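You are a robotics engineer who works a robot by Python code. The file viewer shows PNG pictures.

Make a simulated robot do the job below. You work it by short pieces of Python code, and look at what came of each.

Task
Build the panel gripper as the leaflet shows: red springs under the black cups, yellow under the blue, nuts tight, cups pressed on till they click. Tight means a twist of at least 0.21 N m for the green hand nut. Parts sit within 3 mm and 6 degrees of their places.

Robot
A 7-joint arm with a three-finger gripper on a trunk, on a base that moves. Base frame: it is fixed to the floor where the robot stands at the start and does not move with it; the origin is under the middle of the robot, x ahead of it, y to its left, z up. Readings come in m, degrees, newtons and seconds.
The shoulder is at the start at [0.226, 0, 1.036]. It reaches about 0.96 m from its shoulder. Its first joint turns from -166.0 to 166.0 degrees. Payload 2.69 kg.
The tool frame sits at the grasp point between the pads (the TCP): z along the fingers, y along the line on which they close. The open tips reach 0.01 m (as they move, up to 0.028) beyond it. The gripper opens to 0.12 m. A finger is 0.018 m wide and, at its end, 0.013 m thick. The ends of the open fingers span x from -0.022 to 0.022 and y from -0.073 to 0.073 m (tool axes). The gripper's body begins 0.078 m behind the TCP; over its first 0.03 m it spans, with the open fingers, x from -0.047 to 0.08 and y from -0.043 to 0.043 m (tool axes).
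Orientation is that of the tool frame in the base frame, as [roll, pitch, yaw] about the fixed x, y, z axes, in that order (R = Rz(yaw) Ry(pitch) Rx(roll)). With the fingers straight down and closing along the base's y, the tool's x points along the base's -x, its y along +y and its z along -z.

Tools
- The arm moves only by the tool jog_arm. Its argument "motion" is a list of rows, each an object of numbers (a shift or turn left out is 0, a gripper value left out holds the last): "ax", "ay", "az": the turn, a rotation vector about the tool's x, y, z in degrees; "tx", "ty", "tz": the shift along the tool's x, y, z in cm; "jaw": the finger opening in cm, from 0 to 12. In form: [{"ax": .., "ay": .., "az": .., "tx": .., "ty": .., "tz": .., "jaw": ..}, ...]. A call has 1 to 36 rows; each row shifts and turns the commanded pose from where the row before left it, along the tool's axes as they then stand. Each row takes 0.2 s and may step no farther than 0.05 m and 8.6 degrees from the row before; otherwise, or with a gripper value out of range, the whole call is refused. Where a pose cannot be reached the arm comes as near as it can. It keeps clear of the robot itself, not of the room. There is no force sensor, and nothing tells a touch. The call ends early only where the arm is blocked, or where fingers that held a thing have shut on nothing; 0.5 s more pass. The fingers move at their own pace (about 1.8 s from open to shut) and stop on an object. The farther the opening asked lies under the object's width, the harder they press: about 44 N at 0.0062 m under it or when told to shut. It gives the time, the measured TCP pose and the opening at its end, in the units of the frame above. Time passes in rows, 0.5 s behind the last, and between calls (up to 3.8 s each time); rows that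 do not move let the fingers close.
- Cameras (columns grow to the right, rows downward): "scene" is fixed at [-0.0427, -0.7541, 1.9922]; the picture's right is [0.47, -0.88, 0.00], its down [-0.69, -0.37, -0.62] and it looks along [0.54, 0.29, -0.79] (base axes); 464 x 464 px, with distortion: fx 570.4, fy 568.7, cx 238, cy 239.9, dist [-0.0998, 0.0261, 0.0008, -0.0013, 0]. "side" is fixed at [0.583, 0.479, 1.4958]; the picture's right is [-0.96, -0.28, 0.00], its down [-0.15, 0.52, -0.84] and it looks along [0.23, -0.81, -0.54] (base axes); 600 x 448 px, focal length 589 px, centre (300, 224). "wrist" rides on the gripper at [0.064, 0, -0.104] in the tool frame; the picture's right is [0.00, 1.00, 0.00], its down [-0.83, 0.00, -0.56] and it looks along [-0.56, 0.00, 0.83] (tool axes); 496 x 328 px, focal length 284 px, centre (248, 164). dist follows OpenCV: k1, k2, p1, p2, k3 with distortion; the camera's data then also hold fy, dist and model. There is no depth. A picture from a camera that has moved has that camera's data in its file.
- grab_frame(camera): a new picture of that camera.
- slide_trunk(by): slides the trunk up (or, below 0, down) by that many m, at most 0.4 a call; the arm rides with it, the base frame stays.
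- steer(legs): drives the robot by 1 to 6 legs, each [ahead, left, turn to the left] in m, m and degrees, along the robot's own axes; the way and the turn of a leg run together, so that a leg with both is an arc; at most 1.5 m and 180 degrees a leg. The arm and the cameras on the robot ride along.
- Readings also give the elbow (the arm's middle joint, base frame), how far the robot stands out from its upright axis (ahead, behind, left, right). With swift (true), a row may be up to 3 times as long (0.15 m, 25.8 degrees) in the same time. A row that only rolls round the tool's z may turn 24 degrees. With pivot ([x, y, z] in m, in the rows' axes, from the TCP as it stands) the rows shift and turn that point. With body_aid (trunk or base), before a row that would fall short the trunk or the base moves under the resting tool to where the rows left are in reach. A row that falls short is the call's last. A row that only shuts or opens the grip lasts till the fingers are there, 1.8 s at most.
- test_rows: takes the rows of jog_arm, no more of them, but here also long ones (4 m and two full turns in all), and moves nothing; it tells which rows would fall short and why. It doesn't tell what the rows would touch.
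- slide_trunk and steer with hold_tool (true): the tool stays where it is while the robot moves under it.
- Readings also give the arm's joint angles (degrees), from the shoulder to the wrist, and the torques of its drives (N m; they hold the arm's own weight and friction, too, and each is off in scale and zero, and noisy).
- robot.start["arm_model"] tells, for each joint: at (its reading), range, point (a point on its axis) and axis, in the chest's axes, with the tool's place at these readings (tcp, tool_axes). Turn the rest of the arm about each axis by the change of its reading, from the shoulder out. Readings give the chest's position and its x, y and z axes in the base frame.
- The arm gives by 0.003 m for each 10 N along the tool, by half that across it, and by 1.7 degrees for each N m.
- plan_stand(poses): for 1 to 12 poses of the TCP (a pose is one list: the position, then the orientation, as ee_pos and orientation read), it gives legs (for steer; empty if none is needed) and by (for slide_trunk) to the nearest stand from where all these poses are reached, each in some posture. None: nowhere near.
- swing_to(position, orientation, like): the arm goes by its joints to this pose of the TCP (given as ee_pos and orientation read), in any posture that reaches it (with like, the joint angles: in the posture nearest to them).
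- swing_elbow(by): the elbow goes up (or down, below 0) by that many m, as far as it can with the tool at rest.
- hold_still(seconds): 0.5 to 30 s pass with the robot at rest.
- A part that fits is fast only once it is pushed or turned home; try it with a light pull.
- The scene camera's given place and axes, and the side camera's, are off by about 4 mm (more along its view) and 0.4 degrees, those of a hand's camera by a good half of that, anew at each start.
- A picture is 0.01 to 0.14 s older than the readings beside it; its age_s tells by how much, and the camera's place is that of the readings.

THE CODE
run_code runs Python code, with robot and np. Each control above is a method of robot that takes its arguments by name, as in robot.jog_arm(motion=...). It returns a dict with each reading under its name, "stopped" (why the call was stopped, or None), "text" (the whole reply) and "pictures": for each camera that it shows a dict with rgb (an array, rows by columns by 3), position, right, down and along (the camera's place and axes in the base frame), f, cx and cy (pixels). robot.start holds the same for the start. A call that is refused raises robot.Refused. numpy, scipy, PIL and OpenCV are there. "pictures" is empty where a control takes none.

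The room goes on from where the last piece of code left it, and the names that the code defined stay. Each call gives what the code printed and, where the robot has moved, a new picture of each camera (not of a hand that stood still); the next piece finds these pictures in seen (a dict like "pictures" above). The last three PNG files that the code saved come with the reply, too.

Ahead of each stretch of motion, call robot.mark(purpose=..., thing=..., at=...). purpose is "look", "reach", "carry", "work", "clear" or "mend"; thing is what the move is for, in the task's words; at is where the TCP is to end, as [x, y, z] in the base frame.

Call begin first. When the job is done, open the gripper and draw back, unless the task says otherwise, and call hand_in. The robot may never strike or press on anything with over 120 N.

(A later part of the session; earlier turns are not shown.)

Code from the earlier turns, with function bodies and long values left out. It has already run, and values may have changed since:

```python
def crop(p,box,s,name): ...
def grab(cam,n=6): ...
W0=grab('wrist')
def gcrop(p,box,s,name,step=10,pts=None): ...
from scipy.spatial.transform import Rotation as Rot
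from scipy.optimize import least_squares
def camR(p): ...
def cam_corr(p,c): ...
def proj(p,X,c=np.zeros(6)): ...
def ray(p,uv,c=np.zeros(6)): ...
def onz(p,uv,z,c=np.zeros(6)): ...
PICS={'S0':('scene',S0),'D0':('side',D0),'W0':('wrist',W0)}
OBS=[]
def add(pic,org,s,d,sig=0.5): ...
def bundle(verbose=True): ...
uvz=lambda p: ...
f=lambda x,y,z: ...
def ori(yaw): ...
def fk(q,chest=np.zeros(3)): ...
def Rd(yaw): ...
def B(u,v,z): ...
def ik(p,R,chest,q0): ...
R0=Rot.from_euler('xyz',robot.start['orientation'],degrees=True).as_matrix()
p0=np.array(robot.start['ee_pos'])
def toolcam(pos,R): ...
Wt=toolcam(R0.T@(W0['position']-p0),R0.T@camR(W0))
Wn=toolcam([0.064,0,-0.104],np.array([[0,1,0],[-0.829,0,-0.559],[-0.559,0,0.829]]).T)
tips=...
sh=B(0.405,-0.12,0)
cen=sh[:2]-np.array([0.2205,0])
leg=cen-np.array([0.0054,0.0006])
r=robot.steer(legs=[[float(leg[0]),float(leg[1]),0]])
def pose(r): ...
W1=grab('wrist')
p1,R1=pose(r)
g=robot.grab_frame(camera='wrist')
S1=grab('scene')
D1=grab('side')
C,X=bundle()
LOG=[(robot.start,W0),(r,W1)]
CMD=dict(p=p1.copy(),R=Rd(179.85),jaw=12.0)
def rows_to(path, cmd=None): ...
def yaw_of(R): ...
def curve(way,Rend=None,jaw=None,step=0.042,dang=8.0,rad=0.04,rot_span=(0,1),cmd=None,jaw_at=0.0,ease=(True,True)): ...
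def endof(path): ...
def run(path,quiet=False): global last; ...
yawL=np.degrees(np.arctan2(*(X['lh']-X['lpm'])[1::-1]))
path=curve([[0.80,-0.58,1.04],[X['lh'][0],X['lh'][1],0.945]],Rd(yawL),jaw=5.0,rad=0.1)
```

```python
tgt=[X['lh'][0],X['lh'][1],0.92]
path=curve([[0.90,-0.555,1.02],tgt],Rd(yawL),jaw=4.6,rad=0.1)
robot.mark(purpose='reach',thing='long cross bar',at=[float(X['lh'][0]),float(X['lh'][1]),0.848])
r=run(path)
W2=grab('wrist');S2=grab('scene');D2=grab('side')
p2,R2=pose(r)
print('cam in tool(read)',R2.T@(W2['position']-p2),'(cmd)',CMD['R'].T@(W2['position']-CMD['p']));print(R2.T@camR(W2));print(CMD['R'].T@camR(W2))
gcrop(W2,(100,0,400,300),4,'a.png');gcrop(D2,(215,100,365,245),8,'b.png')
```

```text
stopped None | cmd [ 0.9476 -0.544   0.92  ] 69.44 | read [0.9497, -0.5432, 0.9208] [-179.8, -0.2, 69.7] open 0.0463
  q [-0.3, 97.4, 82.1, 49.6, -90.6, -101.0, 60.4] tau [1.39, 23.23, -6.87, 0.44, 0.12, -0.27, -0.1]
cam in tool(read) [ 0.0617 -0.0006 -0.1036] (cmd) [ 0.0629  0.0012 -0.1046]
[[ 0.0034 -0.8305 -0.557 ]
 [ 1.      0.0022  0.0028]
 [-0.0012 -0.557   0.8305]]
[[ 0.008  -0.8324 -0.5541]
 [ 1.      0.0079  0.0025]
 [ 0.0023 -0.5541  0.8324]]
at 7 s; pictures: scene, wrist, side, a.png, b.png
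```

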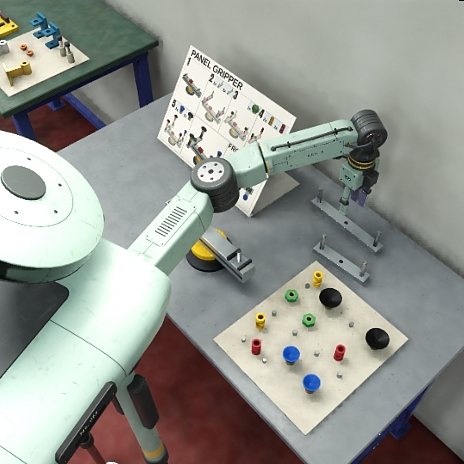

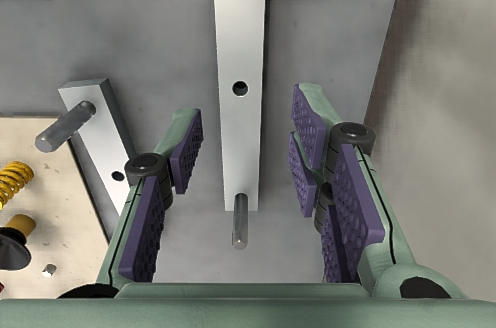

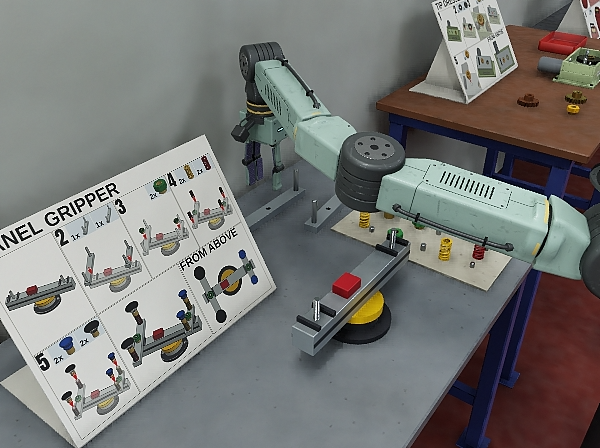

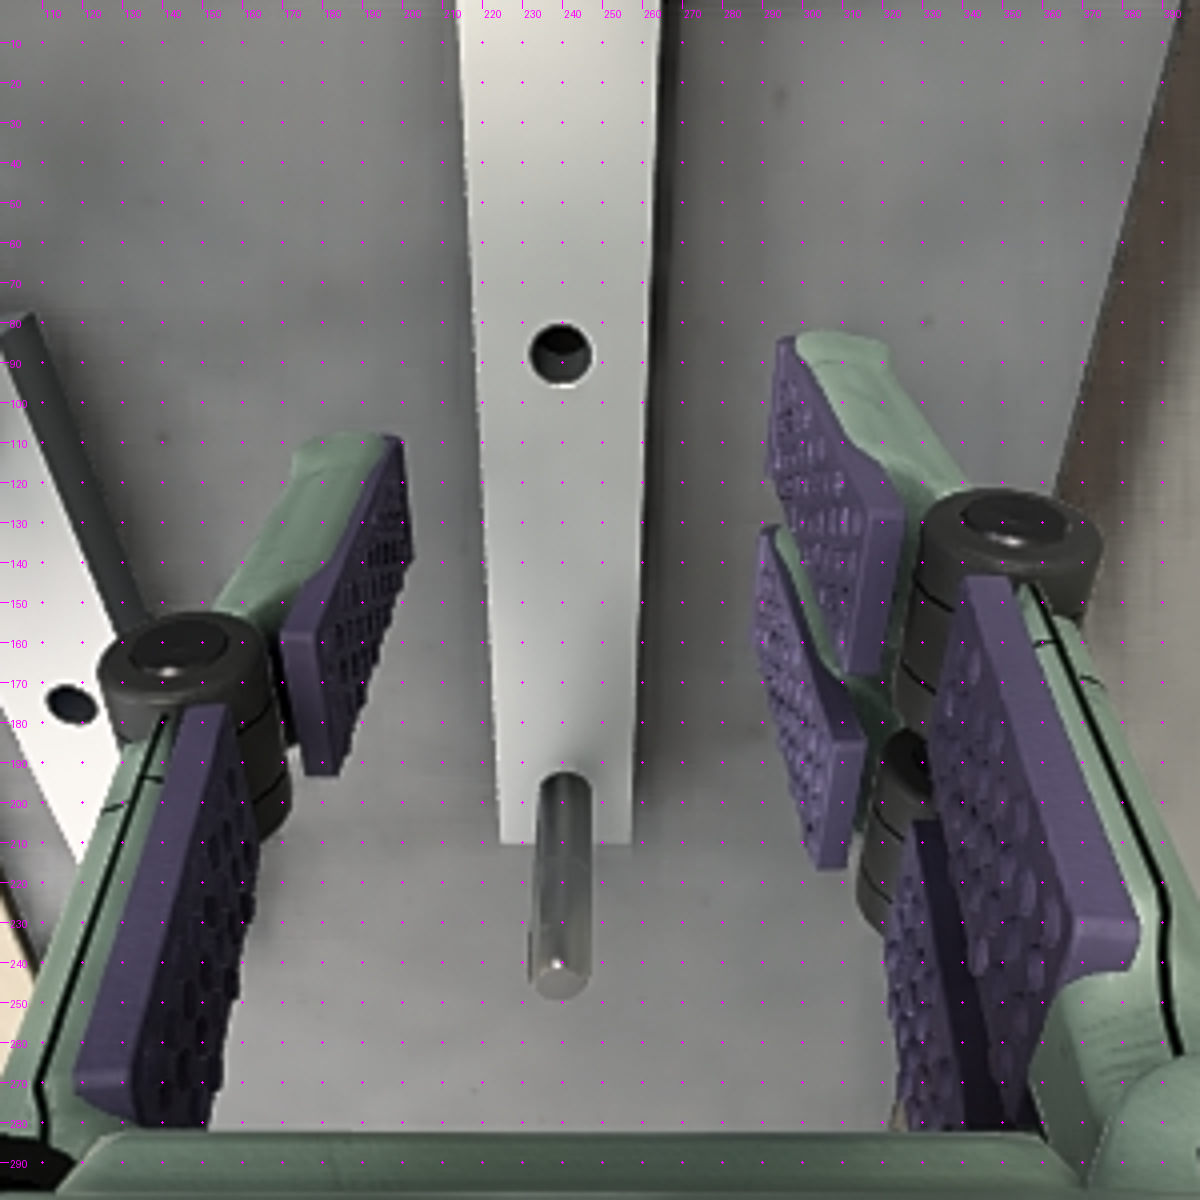

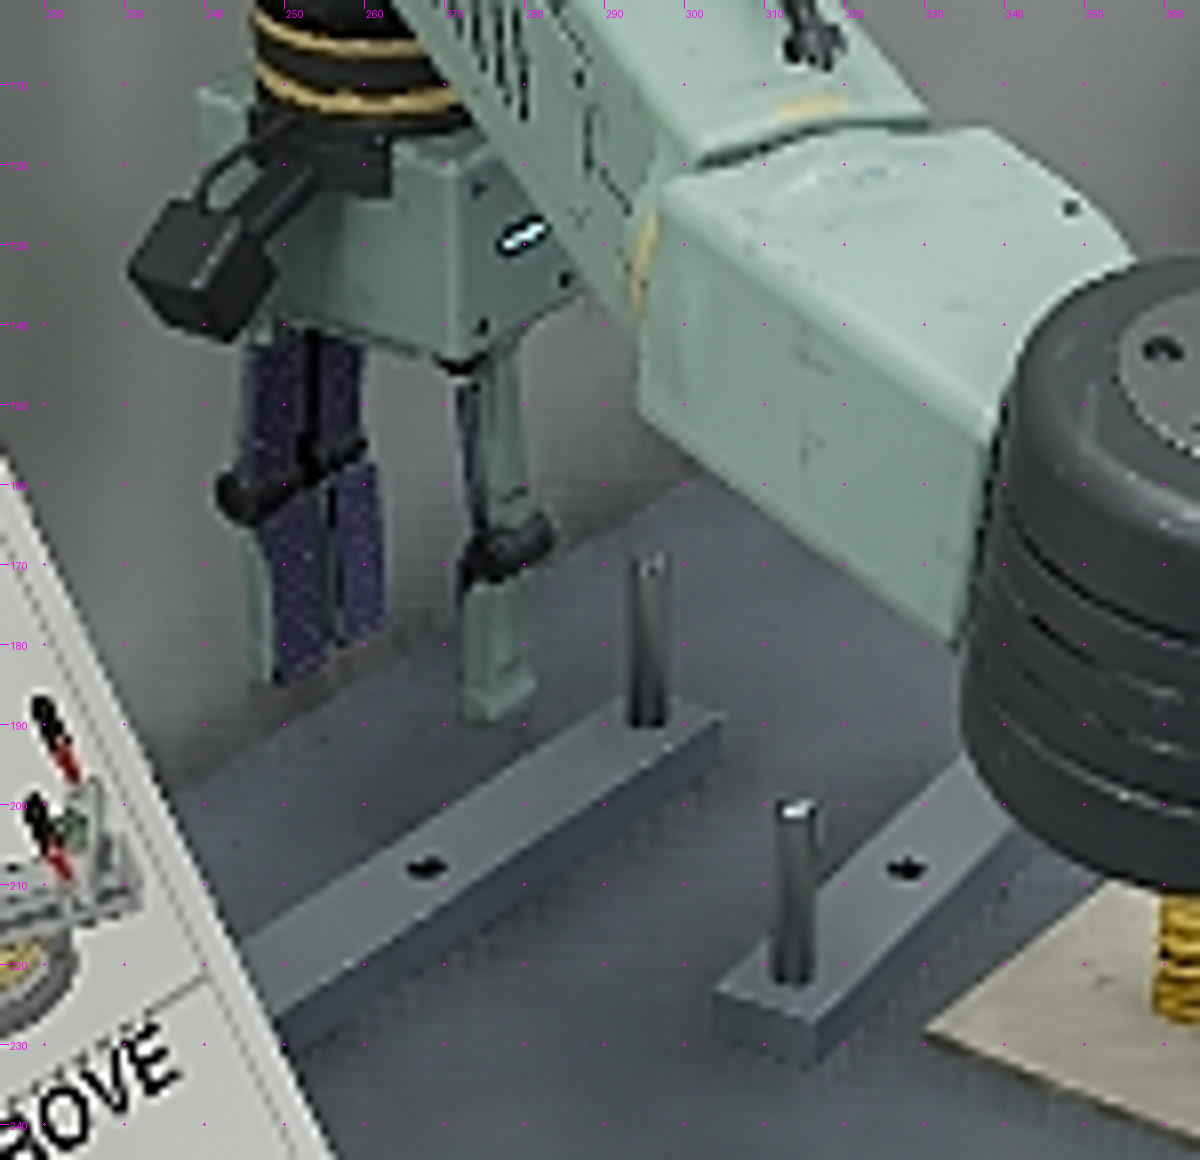

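```python
print(r['text'])
PICS['W2']=('wrist',W2)
add('W2',(100,0),4,dict(lh=(561,355),sh=(72,705),lpm=(559,980),l_nm=(500,843)))
gcrop(W2,(0,65,130,280),6,'a.png');gcrop(W2,(165,70,330,175),8,'b.png')
C,X=bundle()
```

```text
clock: 6.6
ee_pos: [0.9497, -0.5432, 0.9208]
orientation: [-179.8, -0.2, 69.7]
opening: 0.0463
joint angles: [-0.3, 97.4, 82.1, 49.6, -90.6, -101.0, 60.4]
joint torques: [1.39, 23.23, -6.87, 0.44, 0.12, -0.27, -0.1]
elbow: [0.6967, -0.2943, 1.085]
joints allow a turn about the tool's z of: [110.0, -230.0]
trunk travel left (down, up): [-0.613, 0.0]
robot x, y, heading: [0.1118, -0.2636, 0.1]
stands out: [0.889, 0.306, 0.306, 0.332]
chest position: [0.2381, -0.262, 1.0374]
chest axes: [[1.0, -0.0025, 0.0], [0.0025, 1.0, 0.0], [0.0, 0.0, 1.0]]
scene [-2.0141  0.0118  2.8491] [ 0.1387 -0.1233  0.0264] sd [3.4 3.3 3.9]
side [ 2.0087  2.129  -5.698 ] [ 0.0412  0.1856 -0.0285] sd [3.4 3.3 4.3]
wrist [-0.5667 -0.6325 -3.5268] [-0.1932 -0.072   0.0471] sd [1.2 1.8 2.6]
L_bl [0.9967 0.0898 0.8214] [2.5 2.7 4.2] [('S0', 0.1), ('D0', 0.1)]
L_br [ 0.8473 -0.3044  0.82  ] [1.8 1.9 3.6] [('S0', 0.1), ('D0', 0.1)]
L_tr [ 0.988  -0.3572  1.0824] [1.9 1.9 3.4] [('S0', 0.3), ('D0', 0.6)]
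b1 [ 0.5134 -0.5818  0.8579] [1.3 1.  3. ] [('S0', 0.2), ('D0', 0.2), ('W0', 0.1), ('W1', 0.0)]
b2 [ 0.474  -0.6485  0.8551] [ 4.4  1.5 11.9] [('S0', 0.0), ('W1', 0.0)]
c_fm [ 0.6599 -0.4148  0.9009] [3.2 1.4 4.1] [('S0', 0.6), ('W0', 0.4)]
c_nm [ 0.6264 -0.401   0.8986] [1.4 1.3 3. ] [('S0', 0.0), ('D0', 0.7), ('W0', 0.6)]
c_np [ 0.7303 -0.1216  0.8989] [1.8 2.1 3.2] [('S0', 0.6), ('D0', 0.3)]
k1 [ 0.688  -0.6016  0.8582] [1.3 1.  3.2] [('S0', 0.1), ('D0', 0.2), ('W0', 0.1), ('W1', 0.1)]
k2 [ 0.6381 -0.7365  0.8582] [1.3 1.  3.4] [('S0', 0.2), ('D0', 0.1), ('W1', 0.1)]
l_nm [ 0.8875 -0.6471  0.8322] [1.1 1.2 3.4] [('S0', 0.1), ('D0', 0.1), ('W2', 0.1)]
lh [ 0.9424 -0.544   0.8322] [1.1 1.1 3.5] [('S0', 0.2), ('D0', 0.1), ('W1', 0.3), ('W2', 0.1)]
lpm [ 0.9068 -0.6391  0.8842] [1.1 1.3 3.2] [('S0', 0.5), ('D0', 0.2), ('W2', 0.1)]
m1 [ 0.7982 -0.5202  0.8219] [1.4 1.2 3.3] [('S0', 0.3), ('D0', 0.2), ('W0', 0.2), ('W1', 0.1)]
m2 [ 0.4806 -0.4017  0.8201] [1.6 1.3 3. ] [('S0', 0.4), ('D0', 0.1), ('W0', 0.3)]
m3 [ 0.6921 -0.801   0.8232] [1.5 1.1 3.6] [('S0', 0.5), ('D0', 0.4), ('W1', 0.4)]
m4 [ 0.3756 -0.683   0.8205] [1.6 1.4 3.7] [('S0', 0.1), ('W0', 0.1)]
n1 [ 0.6635 -0.5137  0.8429] [2.  1.1 3.5] [('S0', 0.2), ('W0', 0.0), ('W1', 0.1)]
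n2 [ 0.6211 -0.5778  0.8437] [1.3 1.  3.1] [('S0', 0.2), ('D0', 0.4), ('W0', 0.3), ('W1', 0.0)]
r1 [ 0.5002 -0.5031  0.8623] [1.5 1.1 3. ] [('S0', 0.0), ('D0', 0.2), ('W0', 0.2)]
r2 [ 0.5735 -0.6736  0.862 ] [1.3 0.9 3.2] [('S0', 0.2), ('D0', 0.2), ('W0', 0.3), ('W1', 0.2)]
rb_fm [ 0.7136 -0.2616  0.9173] [1.5 1.8 3.1] [('S0', 0.4), ('D0', 0.3)]
rb_fp [ 0.7278 -0.2246  0.9166] [1.6 1.8 3.1] [('S0', 0.2), ('D0', 0.1)]
rb_nm [ 0.6872 -0.2519  0.9166] [1.5 1.6 2.9] [('S0', 0.3), ('D0', 0.1), ('W0', 0.3)]
rb_np [ 0.7009 -0.2157  0.916 ] [1.6 1.7 3. ] [('S0', 0.3), ('D0', 0.5), ('W0', 0.4)]
sA [ 0.7375 -0.1617  0.9325] [1.7 2.  3.1] [('S0', 0.5), ('D0', 0.3)]
sB [ 0.6559 -0.3757  0.9372] [1.4 1.3 2.9] [('S0', 1.0), ('D0', 0.1), ('W0', 0.5)]
s_nm [ 0.7857 -0.6522  0.8303] [1.4 1.1 3.4] [('S0', 0.2), ('D0', 0.4), ('W1', 0.5)]
s_np [ 0.8232 -0.5008  0.8303] [1.4 1.3 3.3] [('S0', 0.3), ('D0', 0.4), ('W1', 0.7)]
sh [ 0.8175 -0.5794  0.8324] [1.2 0.9 3.2] [('S0', 0.1), ('D0', 0.1), ('W0', 0.2), ('W1', 0.4), ('W2', 0.2)]
spm [ 0.8022 -0.6397  0.8843] [1.4 1.1 3.3] [('S0', 0.4), ('D0', 0.3), ('W1', 0.1)]
spp [ 0.8329 -0.5192  0.8844] [1.4 1.2 3.3] [('S0', 0.8), ('D0', 0.2), ('W1', 0.5)]
y1 [ 0.7335 -0.5511  0.8614] [1.3 1.  3.2] [('S0', 0.1), ('D0', 0.2), ('W0', 0.1), ('W1', 0.0)]
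y2 [ 0.5632 -0.4811  0.8622] [1.4 1.2 3. ] [('S0', 0.1), ('D0', 0.1), ('W0', 0.1)]
at 7 s; pictures: a.png, b.png
```

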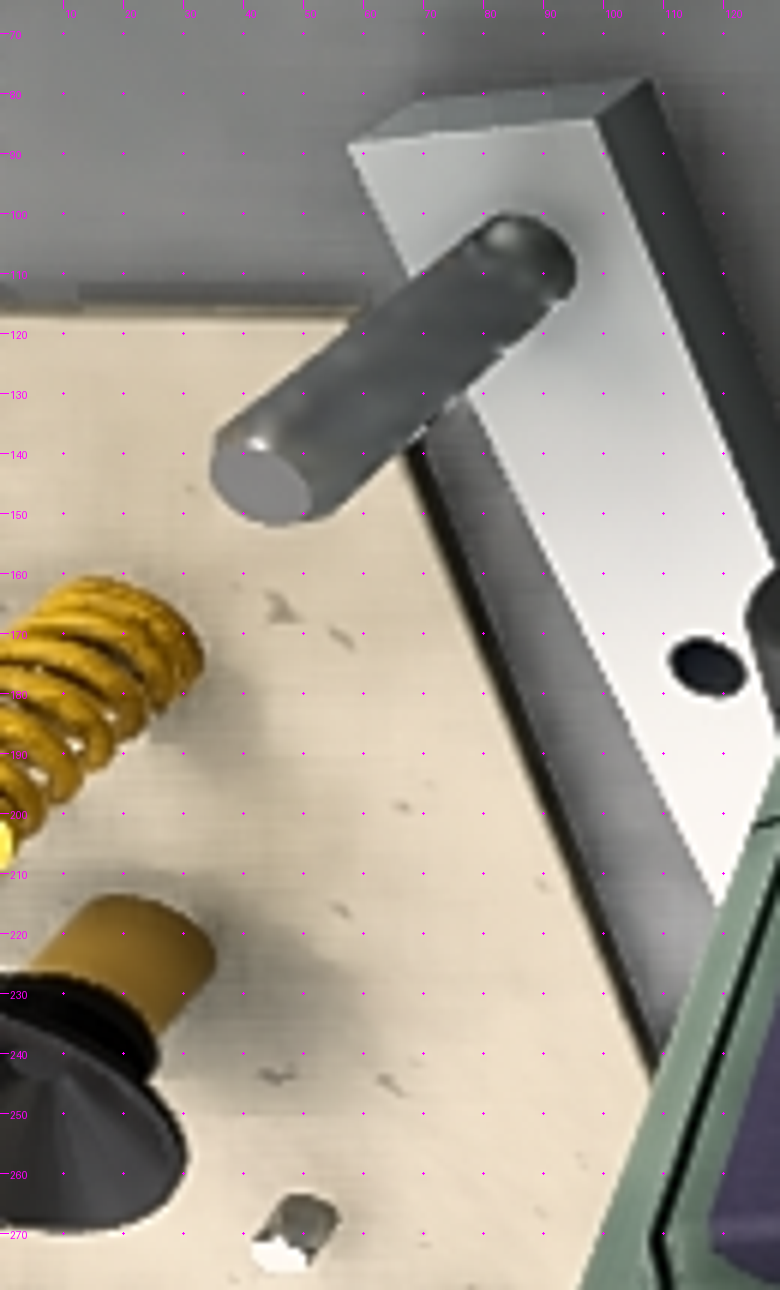

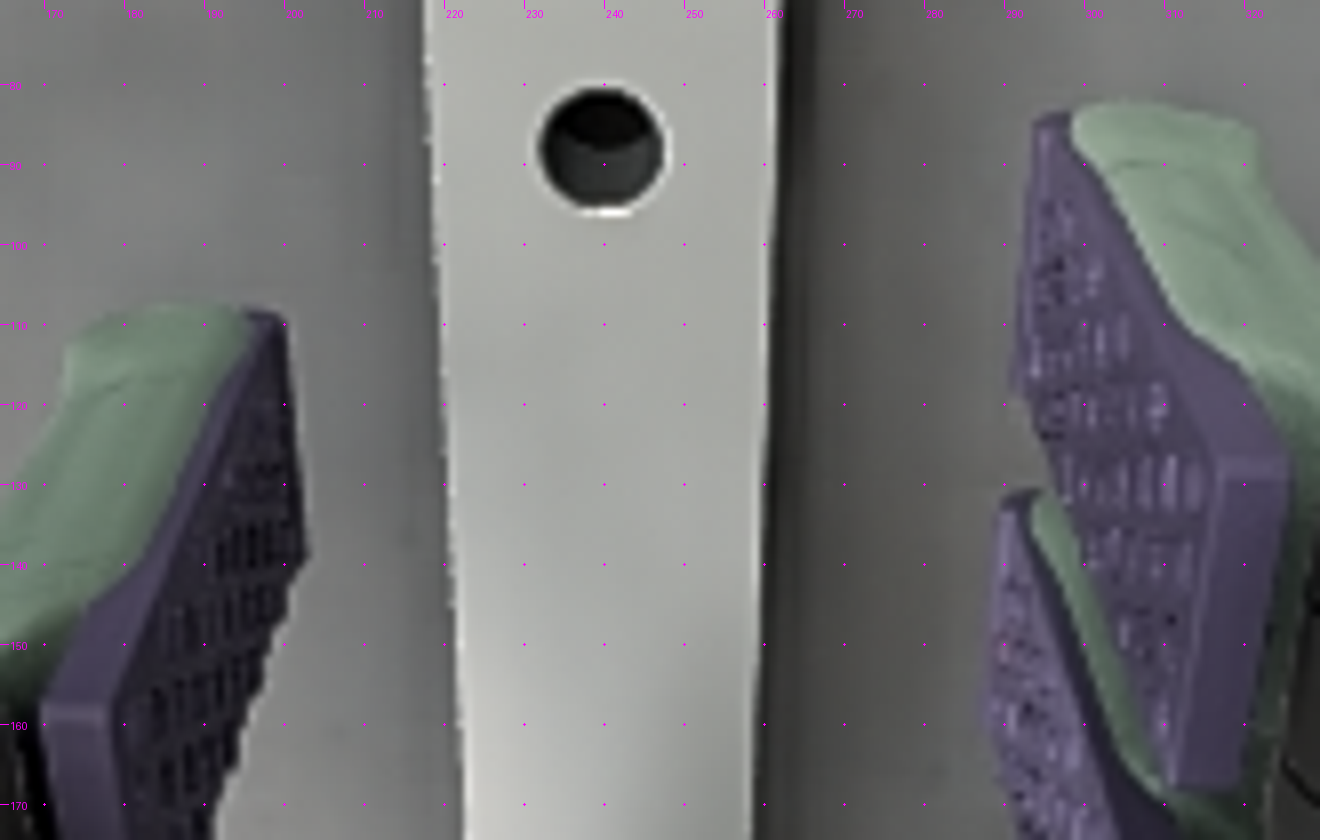

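```python
add('W2',(0,65),6,dict(spp=(260,487),s_np=(347,146)))
STOPS={'W0':(robot.start,W0),'W1':LOG[1],'W2':LOG[2]}
FING=[] # (uv, side, which x, opening, tip z)
for (uv,sg),k in zip(tips,['a','-a','c','b','-b','-c']): FING.append((np.array(uv),sg,k,0.1198,0.0103))
for q,sg,k in zip([(281,314),(310,553),(1036,118),(1012,380),(999,497),(982,722)],[-1,-1,1,1,1,1],['a','-a','c','b','-b','-c']): FING.append((np.array([165,70])+np.array(q)/8,sg,k,0.0463,0.0278))
Rn=np.array([[0,1,0],[-0.831,0,-0.5563],[-0.5563,0,0.831]]).T;U_,_,V_=np.linalg.svd(Rn);Rn=U_@V_
tn=np.array([0.064,0,-0.104])
def bundle2(verbose=True,show=None,sp=0.001,sr=0.13):
    from collections import Counter
    cnt=Counter(o[1] for o in OBS);names=sorted(k for k in cnt if cnt[k]>1);idx={n:i for i,n in enumerate(names)}
    X0=[]
    for n in names:
        A=np.zeros((3,3));b=np.zeros(3)
        for pic,k,uv,sg in OBS:
            if k==n:
                o,d=ray(PICS[pic][1],uv);M=np.eye(3)-np.outer(d,d);A+=M;b+=M@o
        X0.append(np.linalg.solve(A,b))
    wp=list(STOPS);rd=np.radians
    sig=np.r_[[.004,.004,.007],[rd(.4)]*3,[.004,.004,.007],[rd(.4)]*3,[.003]*3,[rd(.4)]*3,[.001]*3,[rd(.3)]*3,[.0005,.0005,.0003,.0003],([sp]*3+[rd(sr)]*3)*len(wp)]
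    nc=len(sig)
    ob={pic:[o for o in OBS if o[0]==pic and o[1] in idx] for pic in PICS}
    ob={k:(np.array([idx[o[1]] for o in v]),np.array([o[2] for o in v]),np.array([o[3] for o in v])[:,None]) for k,v in ob.items() if v}
    PO={k:pose(STOPS[k][0]) for k in wp};CR={k:camR(STOPS[k][1]) for k in wp}
    def unpack(x):
        c=x[:nc]*sig
        HE=toolcam(tn+c[12:15],Rn@Rot.from_rotvec(c[15:18]).as_matrix())
        T={k:(PO[k][0]+c[28+6*i:31+6*i],Rot.from_rotvec(c[31+6*i:34+6*i]).as_matrix()@PO[k][1]) for i,k in enumerate(wp)}
        return c,HE,T,x[nc:].reshape(-1,3)
    def res(x,det=False):
        c,HE,T,XX=unpack(x);r=[x[:nc]];D={}
        Rg=Rn@Rot.from_rotvec(c[21:24]).as_matrix()
        for k in wp:
            p,R=T[k];r.append((p+R@(tn+c[18:21])-STOPS[k][1]['position'])/sp);r.append(Rot.from_matrix(R@Rg@CR[k].T).as_rotvec()/rd(sr))
            D['cam'+k]=np.r_[r[-2]*sp*1000,r[-1]*sr]
        hw=0.009+c[24];xs={'a':hw,'b':0.013+c[27]-hw,'c':0.013+c[27]+hw}
        Pf=np.array([[(-1 if f[2][0]=='-' else 1)*xs[f[2][-1]],f[1]*(f[3]/2+c[25]),f[4]+c[26]] for f in FING])
        r.append(((proj(HE,Pf)-np.array([f[0] for f in FING]))/0.5).ravel());D['f']=r[-1]*.5
        for pic,(ii,uv,sg) in ob.items():
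            t=PICS[pic][0]
            if t=='wrist': e=proj(HE,(XX[ii]-T[pic][0])@T[pic][1])-uv
            else: e=proj(PICS[pic][1],XX[ii],c[:6] if t=='scene' else c[6:12])-uv
            r.append((e/sg).ravel());D[pic]=dict(zip(ii,np.linalg.norm(e,axis=1)))
        return D if det else np.concatenate(r)
    s=least_squares(res,np.r_[np.zeros(nc),np.ravel(X0)],x_scale=np.r_[np.ones(nc),np.ones(3*len(names))*.001],loss='soft_l1',f_scale=2,max_nfev=25)
    c,HE,T,XX=unpack(s.x);D=res(s.x,True)
    sd=np.sqrt(np.diag(np.linalg.inv(s.jac.T@s.jac)))
    if verbose:
        print('HE',HE['position']*1000,np.degrees(c[15:18]),'sd',(sd[12:15]*sig[12:15]*1000).round(2),np.degrees(sd[15:18]*sig[15:18]).round(2),'fing',c[24:28]*1000,'rms',D['f'].std().round(2))
        for i,k in enumerate(wp): print(k,'true-read',(c[28+6*i:31+6*i]*1000).round(1),np.degrees(c[31+6*i:34+6*i]).round(2),'true-cam',D['cam'+k].round(2))
        for i,n in enumerate(names):
            if show is None or n in show: print(n,XX[i],(sd[nc+3*i:nc+3*i+3]*1000).round(1),{p:round(float(D[p][i]),1) for p in ob if i in D[p]})
    return dict(scene=c[:6],side=c[6:12]),HE,T,dict(zip(names,XX))
C,HE,T,X=bundle2(show=['lh','sh','sA','sB','m1','m2','m3','m4','c_nm','c_np','lpm','spp'])
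def tool_on(uv,zt):
    return onz(HE,uv,zt)
def w_on(Tk,uv,z):
    o,d=ray(HE,uv);o=Tk[0]+Tk[1]@o;d=Tk[1]@d;return o+d*(z-o[2])/d[2]
zt=X['lh'][2]
a=w_on(T['W2'],(239.85,0),zt);b=w_on(T['W2'],(241.55,211),zt);print('yaw bar',np.degrees(np.arctan2(*(a-b)[1::-1])),'tool',yaw_of(T['W2'][1]),T['W2'][0])
print('width',np.linalg.norm(w_on(T['W2'],(225,211),zt)-w_on(T['W2'],(258.1,211),zt)),'hole',np.linalg.norm(w_on(T['W2'],(232.4,88.7),zt)-w_on(T['W2'],(248.1,88.7),zt)))
print('hole in tool',T['W2'][1].T@(X['lh']-T['W2'][0]))
```

```text
HE [  67.3116    0.5897 -107.3955] [-0.4056  0.1188 -0.068 ] sd [0.44 0.42 0.55] [0.17 0.14 0.09] fing [0.0512 0.1647 0.0364 0.054 ] rms 0.48
W0 true-read [-0.9 -0.3  0.7] [-0.02 -0.02  0.06] true-cam [ 1.43 -0.11 -0.2  -0.03 -0.05 -0.05]
W1 true-read [-0.4 -0.2 -0.1] [0.02 0.01 0.07] true-cam [ 0.22  0.35 -0.04  0.03  0.02 -0.05]
W2 true-read [-0.5 -1.1 -0.5] [-0.03 -0.02 -0.06] true-cam [ 0.53  1.22  0.08  0.03 -0.01  0.05]
c_nm [ 0.6281 -0.3998  0.9007] [1.3 1.1 1.5] {'S0': 0.0, 'D0': 0.7, 'W0': 0.6}
c_np [ 0.7323 -0.1206  0.9017] [1.5 1.7 2. ] {'S0': 0.6, 'D0': 0.3}
lh [ 0.9446 -0.543   0.8346] [0.9 1.  1.9] {'S0': 0.2, 'D0': 0.1, 'W1': 0.1, 'W2': 0.1}
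lpm [ 0.9088 -0.6381  0.8859] [0.9 1.4 1.6] {'S0': 0.5, 'D0': 0.3, 'W2': 0.1}
m1 [ 0.8001 -0.5191  0.8242] [1.3 1.1 1.7] {'S0': 0.3, 'D0': 0.3, 'W0': 0.2, 'W1': 0.1}
m2 [ 0.4826 -0.4001  0.8219] [1.3 1.1 1.7] {'S0': 0.4, 'D0': 0.1, 'W0': 0.3}
m3 [ 0.6937 -0.7998  0.8246] [1.5 1.2 2. ] {'S0': 0.5, 'D0': 0.4, 'W1': 0.4}
m4 [ 0.3774 -0.6813  0.8209] [1.3 1.4 2.4] {'S0': 0.1, 'W0': 0.1}
sA [ 0.7394 -0.1606  0.9353] [1.5 1.6 1.8] {'S0': 0.5, 'D0': 0.3}
sB [ 0.6575 -0.3745  0.9393] [1.2 1.1 1.4] {'S0': 1.0, 'D0': 0.1, 'W0': 0.5}
sh [ 0.8198 -0.5785  0.8342] [1.  0.9 1.5] {'S0': 0.1, 'D0': 0.2, 'W0': 0.3, 'W1': 0.3, 'W2': 0.3}
spp [ 0.8343 -0.5187  0.8872] [1.1 0.9 1.3] {'S0': 0.8, 'D0': 0.5, 'W1': 0.5, 'W2': 0.1}
yaw bar 69.38009448556559 tool 69.64474192734441 [ 0.9492 -0.5443  0.9203]
width 0.030589457831529058 hole 0.010932982754818165
hole in tool [-0.0006 -0.0045  0.0858]
at 7 s; pictures: none, as the robot has not moved
```

```python
d=X['lh']+[0,0,0.0225]-T['W2'][0]
tgt=CMD['p']+d
path=curve([tgt],Rd(yawL-0.2),step=0.025)
r=run(path)
def snap(name):
    w=grab('wrist',4);PICS[name]=('wrist',w);STOPS[name]=(last,w);return w
W3=snap('W3');D3=grab('side')
gcrop(W3,(100,40,400,300),4,'a.png');gcrop(D3,(225,160,325,240),10,'b.png');gcrop(W3,(0,100,140,300),5,'c.png')
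```

```text
stopped None | cmd [ 0.9431 -0.5427  0.8568] 69.24 | read [0.9419, -0.5421, 0.8575] [-179.9, 0.0, 69.2] open 0.0463
  q [-3.4, 92.0, 84.1, 56.5, -88.3, -96.2, 57.5] tau [1.0, 23.02, -8.24, 0.35, 0.07, -0.16, -0.03]
at 8 s; pictures: scene, wrist, side, a.png, b.png, c.png
```

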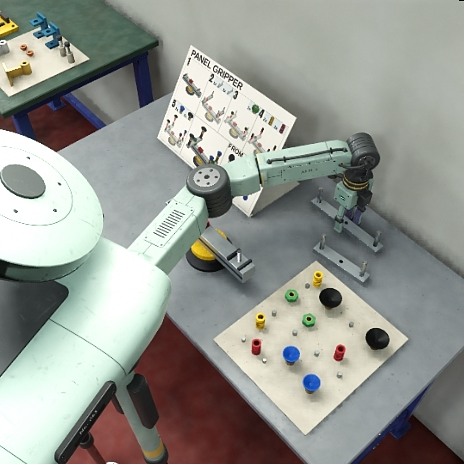

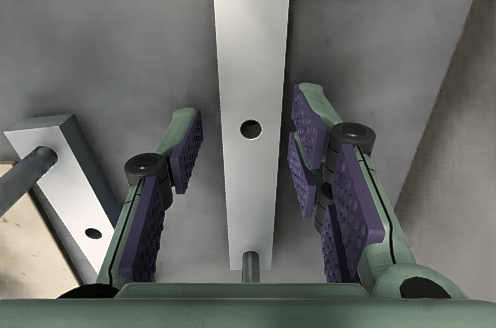

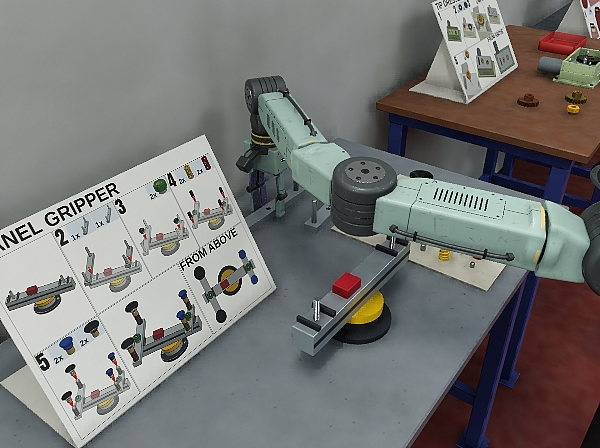

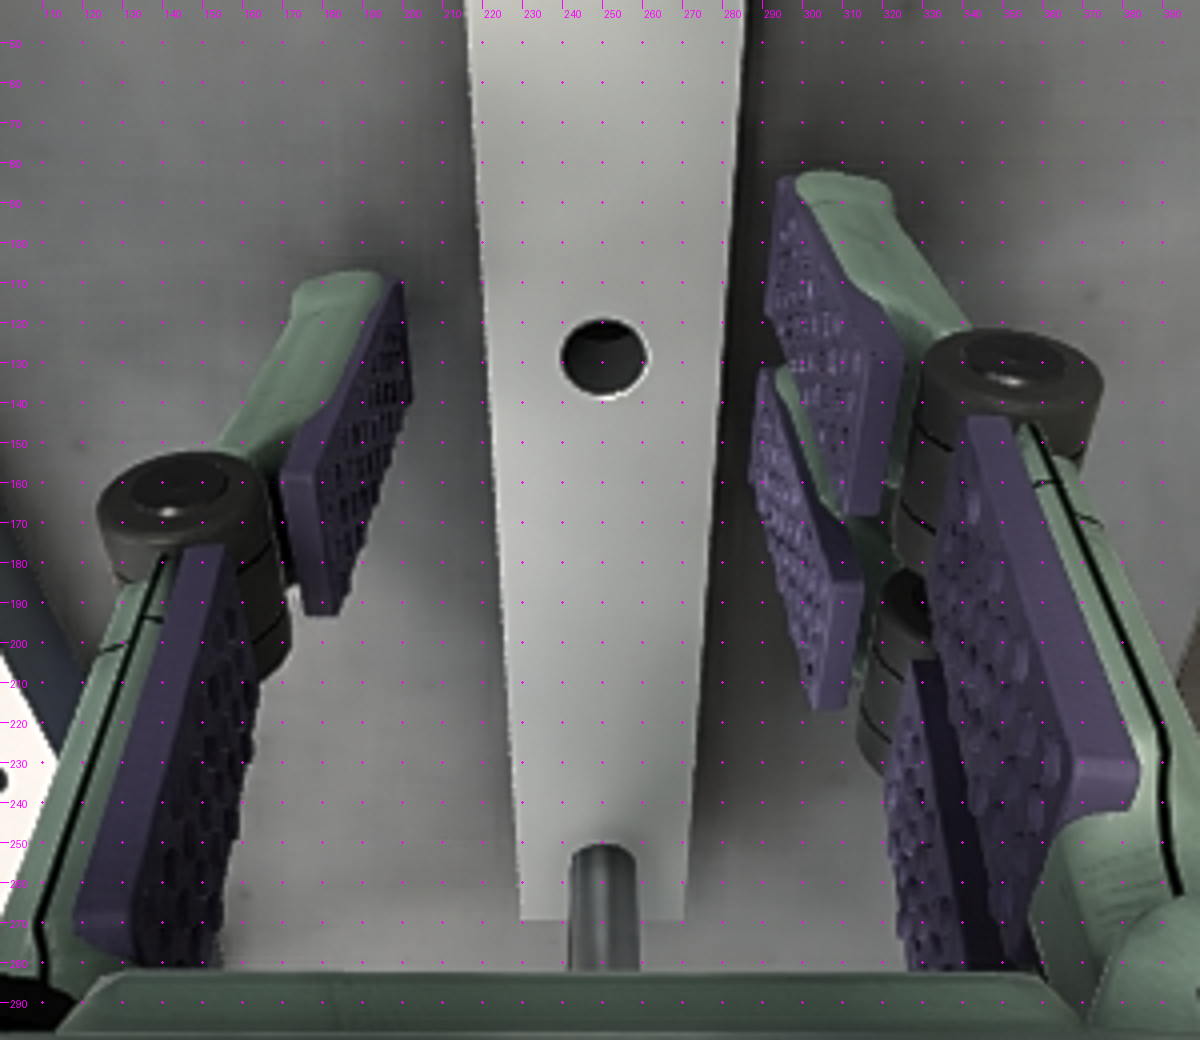

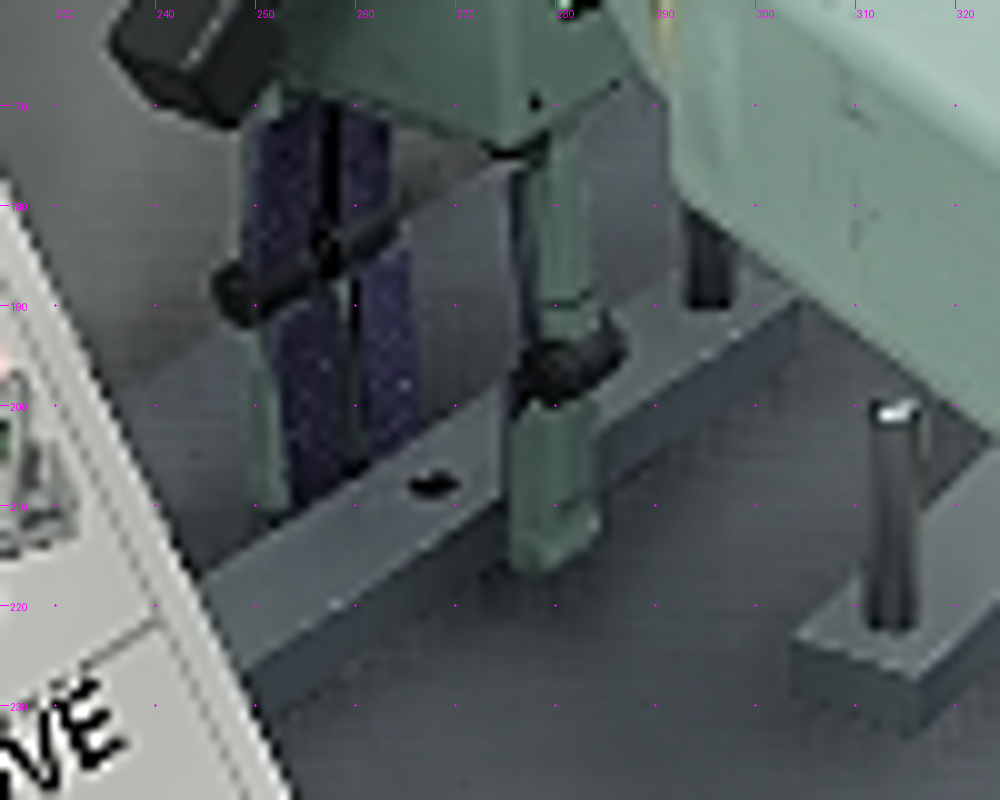

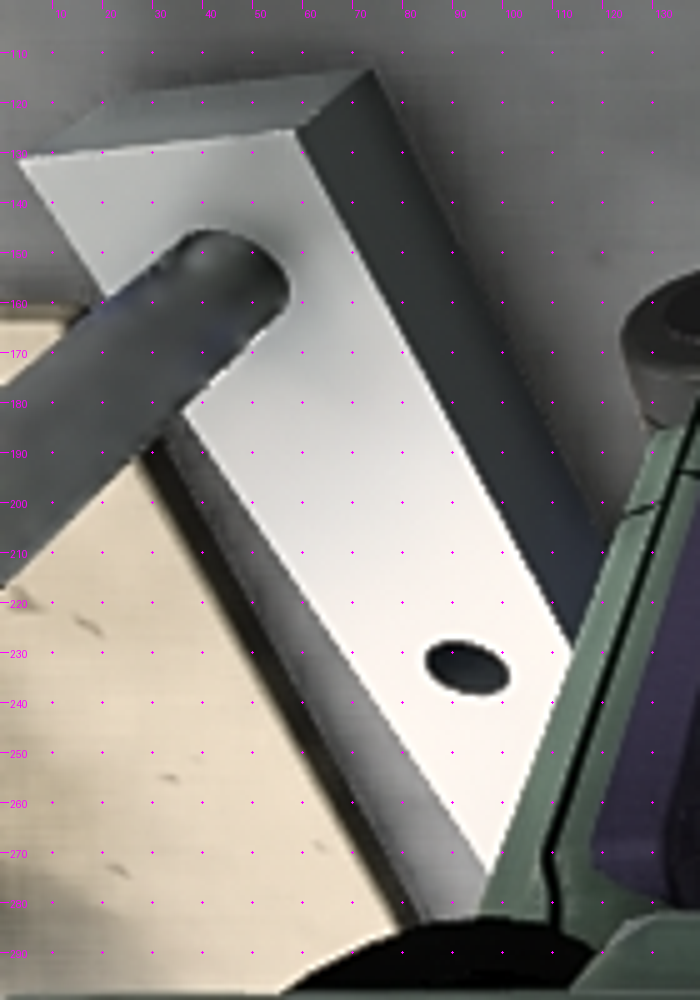

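```python
add('W3',(100,40),4,dict(lh=(604,358),l_nm=(520,919),l_fm=(685,919)))
add('W2',(100,0),4,dict(l_fm=(632,843)))
add('W3',(0,100),5,dict(sh=(467,667),s_np=(16,159),s_fp=(295,129),s_fpb=(373,68)))
add('W2',(0,65),6,dict(s_fp=(594,118),s_fpb=(652,75)))
C,HE,T,X=bundle2(show=['lh','sh','sA','sB','m1','s_fp','s_fpb','s_np','l_nm','l_fm'])
print('hole in tool',T['W3'][1].T@(X['lh']-T['W3'][0]),T['W3'][0])
print(last['elbow'],last['chest position'])
def chest(): return np.array(last['chest position'])
def jac(q):
    p,R,_=fk(q);J=np.zeros((6,7))
    for i in range(7):
        q2=np.array(q,float);q2[i]+=0.01;p2,R2,_=fk(q2)
        J[:3,i]=(p2-p)/np.radians(.01);J[3:,i]=Rot.from_matrix(R2@R.T).as_rotvec()/np.radians(.01)
    return J
def simq(q,path,show=True):
    q=np.array(q,float);out=[]
    for P,Q,_ in path:
        for it in range(8):
            p,R,pts=fk(q,chest());e=np.r_[P-p,Rot.from_matrix(Q@R.T).as_rotvec()]
            q=q+np.degrees(np.linalg.pinv(jac(q))@e)*(0.4 if it<5 else 1)
        out.append((q.copy(),uvz(pts[3])))
    if show: print('sim q',q.round(1),'elbow uvz',out[-1][1],'min z',min(o[1][2] for o in out).round(3))
    return out
c0=dict(p=p1,R=Rd(179.85))
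o=simq(LOG[1][0]['joint angles'],curve([[0.90,-0.555,1.02],[0.9476,-0.544,0.92]],Rd(yawL),rad=0.1,cmd=c0))
o=simq(LOG[2][0]['joint angles'],curve([CMD['p']],CMD['R'],cmd=dict(p=np.array([0.9476,-0.544,0.92]),R=Rd(yawL))))
for rr,w in LOG:
    p,R,_=fk(rr['joint angles']);Rc=np.array(rr['chest axes']).T;print((Rc@p+rr['chest position']-rr['ee_pos'])*1000,(Rc.T@p+rr['chest position']-rr['ee_pos'])*1000)
```

```text
HE [  67.2722    0.6396 -107.4324] [-0.3843  0.1008 -0.0701] sd [0.41 0.39 0.54] [0.15 0.13 0.09] fing [0.051  0.1695 0.037  0.0524] rms 0.48
W0 true-read [-1.1 -0.3  0.8] [-0.01 -0.04  0.06] true-cam [ 1.67 -0.15 -0.36 -0.03 -0.02 -0.06]
W1 true-read [-0.6 -0.2  0. ] [ 0.02 -0.01  0.07] true-cam [ 0.42  0.31 -0.2   0.02  0.05 -0.05]
W2 true-read [-0.8 -1.3 -0.4] [-0.07 -0.   -0.05] true-cam [ 0.07  0.68 -0.14  0.05 -0.    0.05]
W3 true-read [-0.1 -0.6 -0.6] [ 0.12 -0.04 -0.01] true-cam [ 0.94  1.33  0.87 -0.1   0.02  0.01]
l_fm [ 0.918  -0.6566  0.8345] [1.  2.7 2.5] {'W2': 0.1, 'W3': 0.1}
l_nm [ 0.8893 -0.6463  0.8342] [0.8 1.1 1.4] {'S0': 0.1, 'D0': 0.2, 'W2': 0.1, 'W3': 0.0}
lh [ 0.9442 -0.5431  0.8348] [0.7 0.8 1.6] {'S0': 0.2, 'D0': 0.1, 'W1': 0.1, 'W2': 0.2, 'W3': 0.1}
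m1 [ 0.7999 -0.5192  0.8244] [1.2 1.  1.5] {'S0': 0.3, 'D0': 0.3, 'W0': 0.2, 'W1': 0.1}
sA [ 0.7392 -0.1607  0.9354] [1.4 1.5 1.7] {'S0': 0.5, 'D0': 0.3}
sB [ 0.6573 -0.3746  0.9395] [1.2 1.  1.3] {'S0': 1.0, 'D0': 0.1, 'W0': 0.5}
s_fp [ 0.8529 -0.507   0.8335] [2.  0.8 2.6] {'W2': 0.2, 'W3': 0.1}
s_fpb [ 0.855  -0.5067  0.8206] [2.2 0.8 3.1] {'W2': 0.2, 'W3': 0.2}
s_np [ 0.8239 -0.4996  0.8338] [1.  0.6 1.2] {'S0': 0.3, 'D0': 0.6, 'W1': 0.7, 'W2': 0.1, 'W3': 0.1}
sh [ 0.8196 -0.5785  0.8343] [0.9 0.7 1.2] {'S0': 0.1, 'D0': 0.3, 'W0': 0.3, 'W1': 0.4, 'W2': 0.1, 'W3': 0.1}
hole in tool [0.0005 0.0025 0.0222] [ 0.9418 -0.5427  0.8569]
[0.7038, -0.277, 1.0562] [0.2371, -0.2635, 1.0394]
sim q [   1.    90.9   68.5   50.3  -76.6 -107.    61.1] elbow uvz [ 0.7581 -0.0404  1.0579] min z 1.058
sim q [ -3.1  92.1  84.2  55.9 -88.4 -95.9  58. ] elbow uvz [ 0.7516 -0.0174  1.0558] min z 1.056
[-0.5982  0.0401  1.7849] [-0.5982  0.0401  1.7849]
[-0.5472  0.1723  1.8823] [1.5508 1.1079 2.0875]
[-1.4386 -0.692   0.1403] [-0.038   2.8623  0.1403]
[-1.2845 -1.328  -0.5884] [ 0.1428  2.1932 -0.4476]
at 8 s; pictures: none, as the robot has not moved
```

```python
tgt=CMD['p']+CMD['R']@np.array([0.0003,0.0022,0.0005])
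path=[(tgt,CMD['R'],3.8),(tgt,CMD['R'],2.3),(tgt,CMD['R'],None)]
r=run(path)
W4=snap('W4');D4=grab('side')
gcrop(W4,(150,60,350,290),5,'a.png');gcrop(D4,(225,160,325,240),10,'b.png')
```

```text
stopped None | cmd [ 0.9452 -0.5432  0.8563] 69.24 | read [0.9446, -0.5432, 0.8562] [-179.9, 0.0, 69.3] open 0.0299
  q [-2.8, 92.1, 84.0, 55.3, -88.3, -96.2, 58.1] tau [1.07, 23.37, -7.91, 0.28, 0.1, -0.19, -0.11]
at 9 s; pictures: scene, wrist, side, a.png, b.png
```

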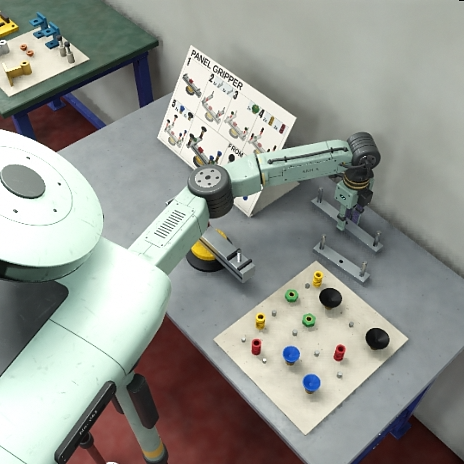

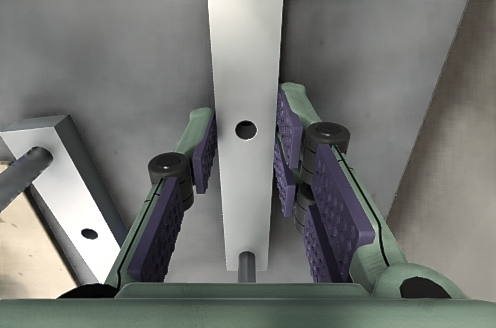

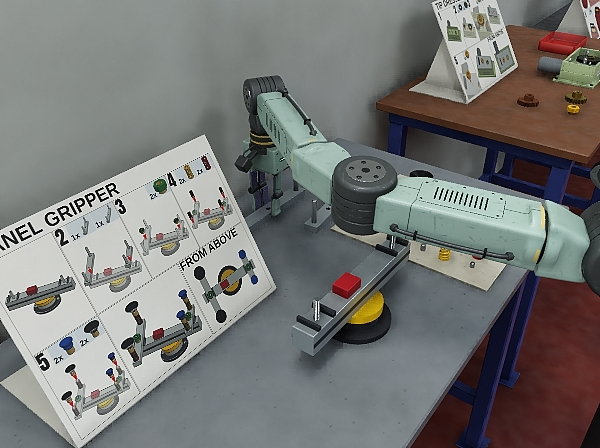

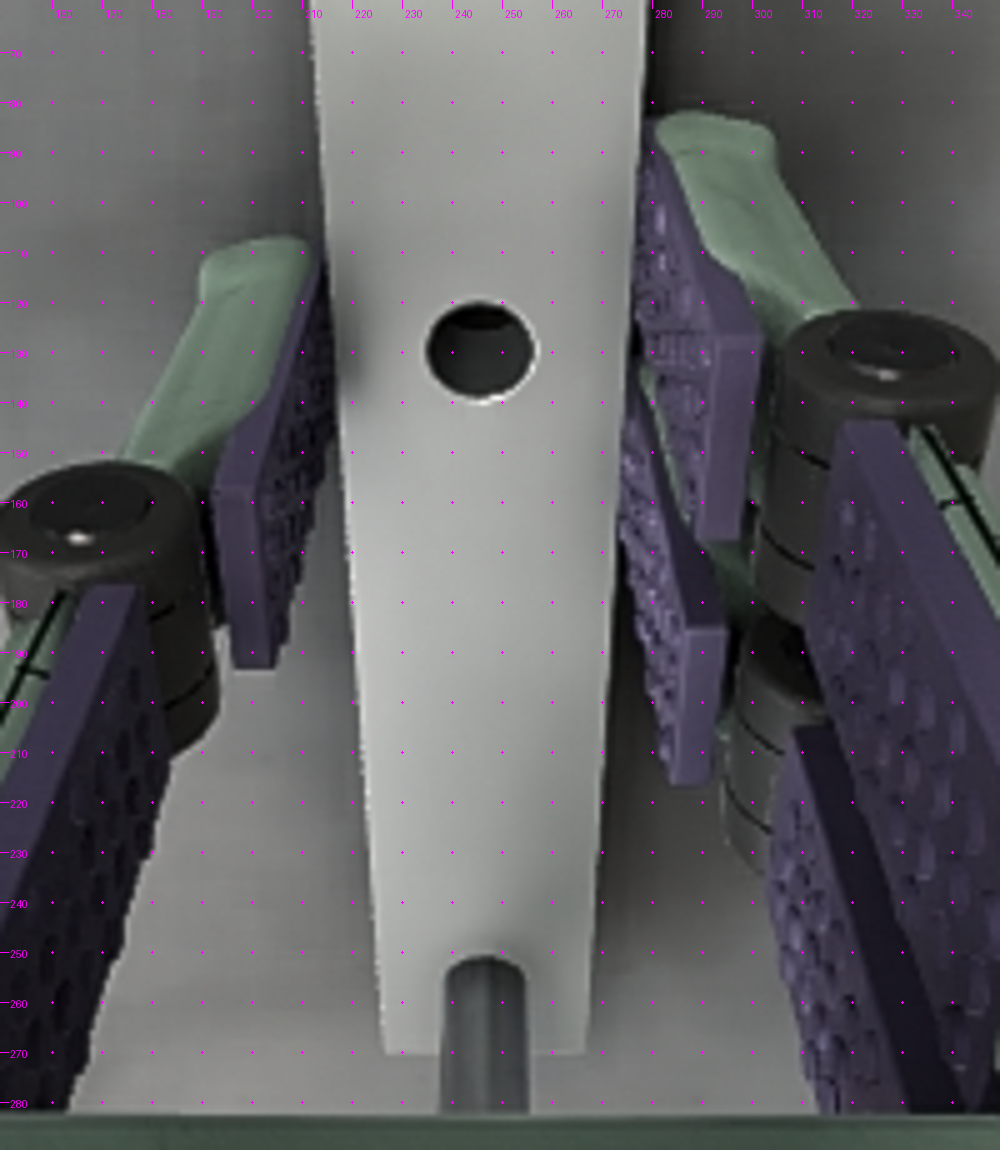

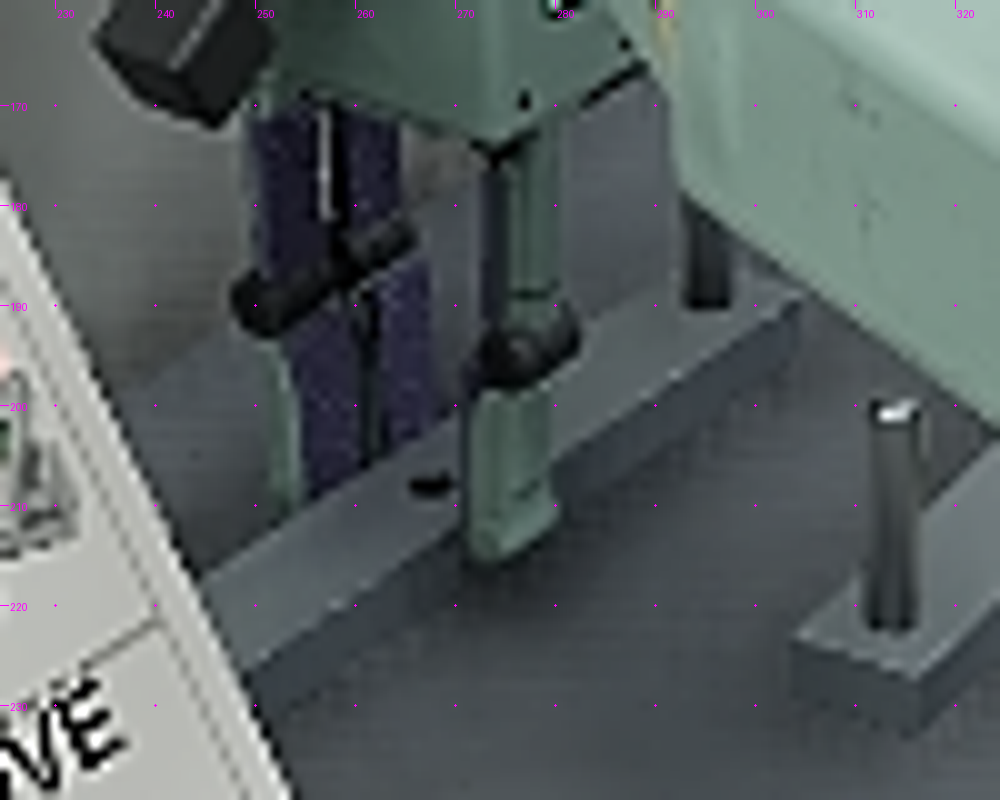

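```python
uA,vA,_=uvz(X['sA']);print(uvz(X['sA']),uvz(X['sB']))
c=uvz(CMD['p'])
path=curve([B(c[0],c[1],0.99),B(0.77,-0.13,1.02),B(0.748,vA-0.055,0.99)],Rd(159.5),rad=0.08,rot_span=(0.25,0.95),step=0.038)
print(len(path));o=simq(last['joint angles'],path)
for (q,e),p in zip(o,path): print(uvz(p[0]),q.round(0),e)
print(robot.test_rows(motion=rows_to(path))['text'])
```

```text
[0.7487 0.1077 0.9354] [ 0.7468 -0.1213  0.9395]
18
sim q [ -67.5   98.3   64.9  118.6 -110.1 -107.4  -35.6] elbow uvz [0.4523 0.2236 1.1061] min z 1.063
[ 1.0755 -0.1787  0.8707] [ -2.  93.  84.  54. -89. -97.  59.] [ 0.7525 -0.0216  1.0627]
[ 1.0755 -0.1787  0.8996] [ -2.  95.  83.  53. -90. -99.  59.] [ 0.7525 -0.0261  1.0776]
[ 1.0746 -0.1786  0.9356] [  -1.   98.   81.   50.  -91. -102.   60.] [ 0.7519 -0.033   1.0962]
[ 1.0616 -0.1765  0.9687] [  -2.  101.   80.   53.  -93. -105.   59.] [ 0.7464 -0.0245  1.1122]
[ 1.0329 -0.1719  0.9894] [  -7.  102.   78.   62.  -95. -106.   53.] [0.7345 0.0038 1.1202]
[ 0.9983 -0.1664  0.9975] [ -13.  102.   75.   72.  -97. -107.   39.] [0.7193 0.0354 1.1221]
[ 0.9629 -0.1608  1.0011] [ -18.  102.   74.   82. -100. -107.   27.] [0.7027 0.0633 1.1224]
[ 0.9274 -0.1551  1.0045] [ -23.  102.   72.   90. -103. -108.   14.] [0.6852 0.0873 1.1239]
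[ 0.8919 -0.1494  1.008 ] [ -28.  102.   70.   98. -105. -107.    3.] [0.6665 0.1083 1.1267]
[ 0.8565 -0.1438  1.0115] [ -32.  103.   68.  105. -109. -107.   -8.] [0.6464 0.127  1.1309]
[ 0.8216 -0.1354  1.0144] [ -37.  103.   66.  111. -112. -106.  -19.] [0.6235 0.1449 1.1356]
[ 0.7909 -0.1169  1.015 ] [ -42.  103.   64.  117. -114. -106.  -27.] [0.5942 0.165  1.1376]
[ 0.7702 -0.0878  1.0124] [ -49.  103.   63.  120. -116. -106.  -32.] [0.5607 0.1846 1.1347]
[ 0.7608 -0.0534  1.0074] [ -54.  102.   63.  121. -115. -106.  -35.] [0.529  0.1998 1.1288]
[ 0.7565 -0.0181  1.0016] [ -59.  101.   63.  121. -114. -106.  -38.] [0.5006 0.2105 1.1224]
[0.7523 0.0173 0.9958] [ -64.  100.   64.  120. -112. -106.  -40.] [0.474  0.2181 1.1165]
[0.7494 0.0409 0.9919] [ -66.   99.   65.  119. -111. -107.  -37.] [0.4591 0.222  1.1098]
[0.748  0.0527 0.99  ] [ -68.   98.   65.  119. -110. -107.  -36.] [0.4523 0.2236 1.1061]
every row is in reach
at 9 s; pictures: scene, wrist, side
```

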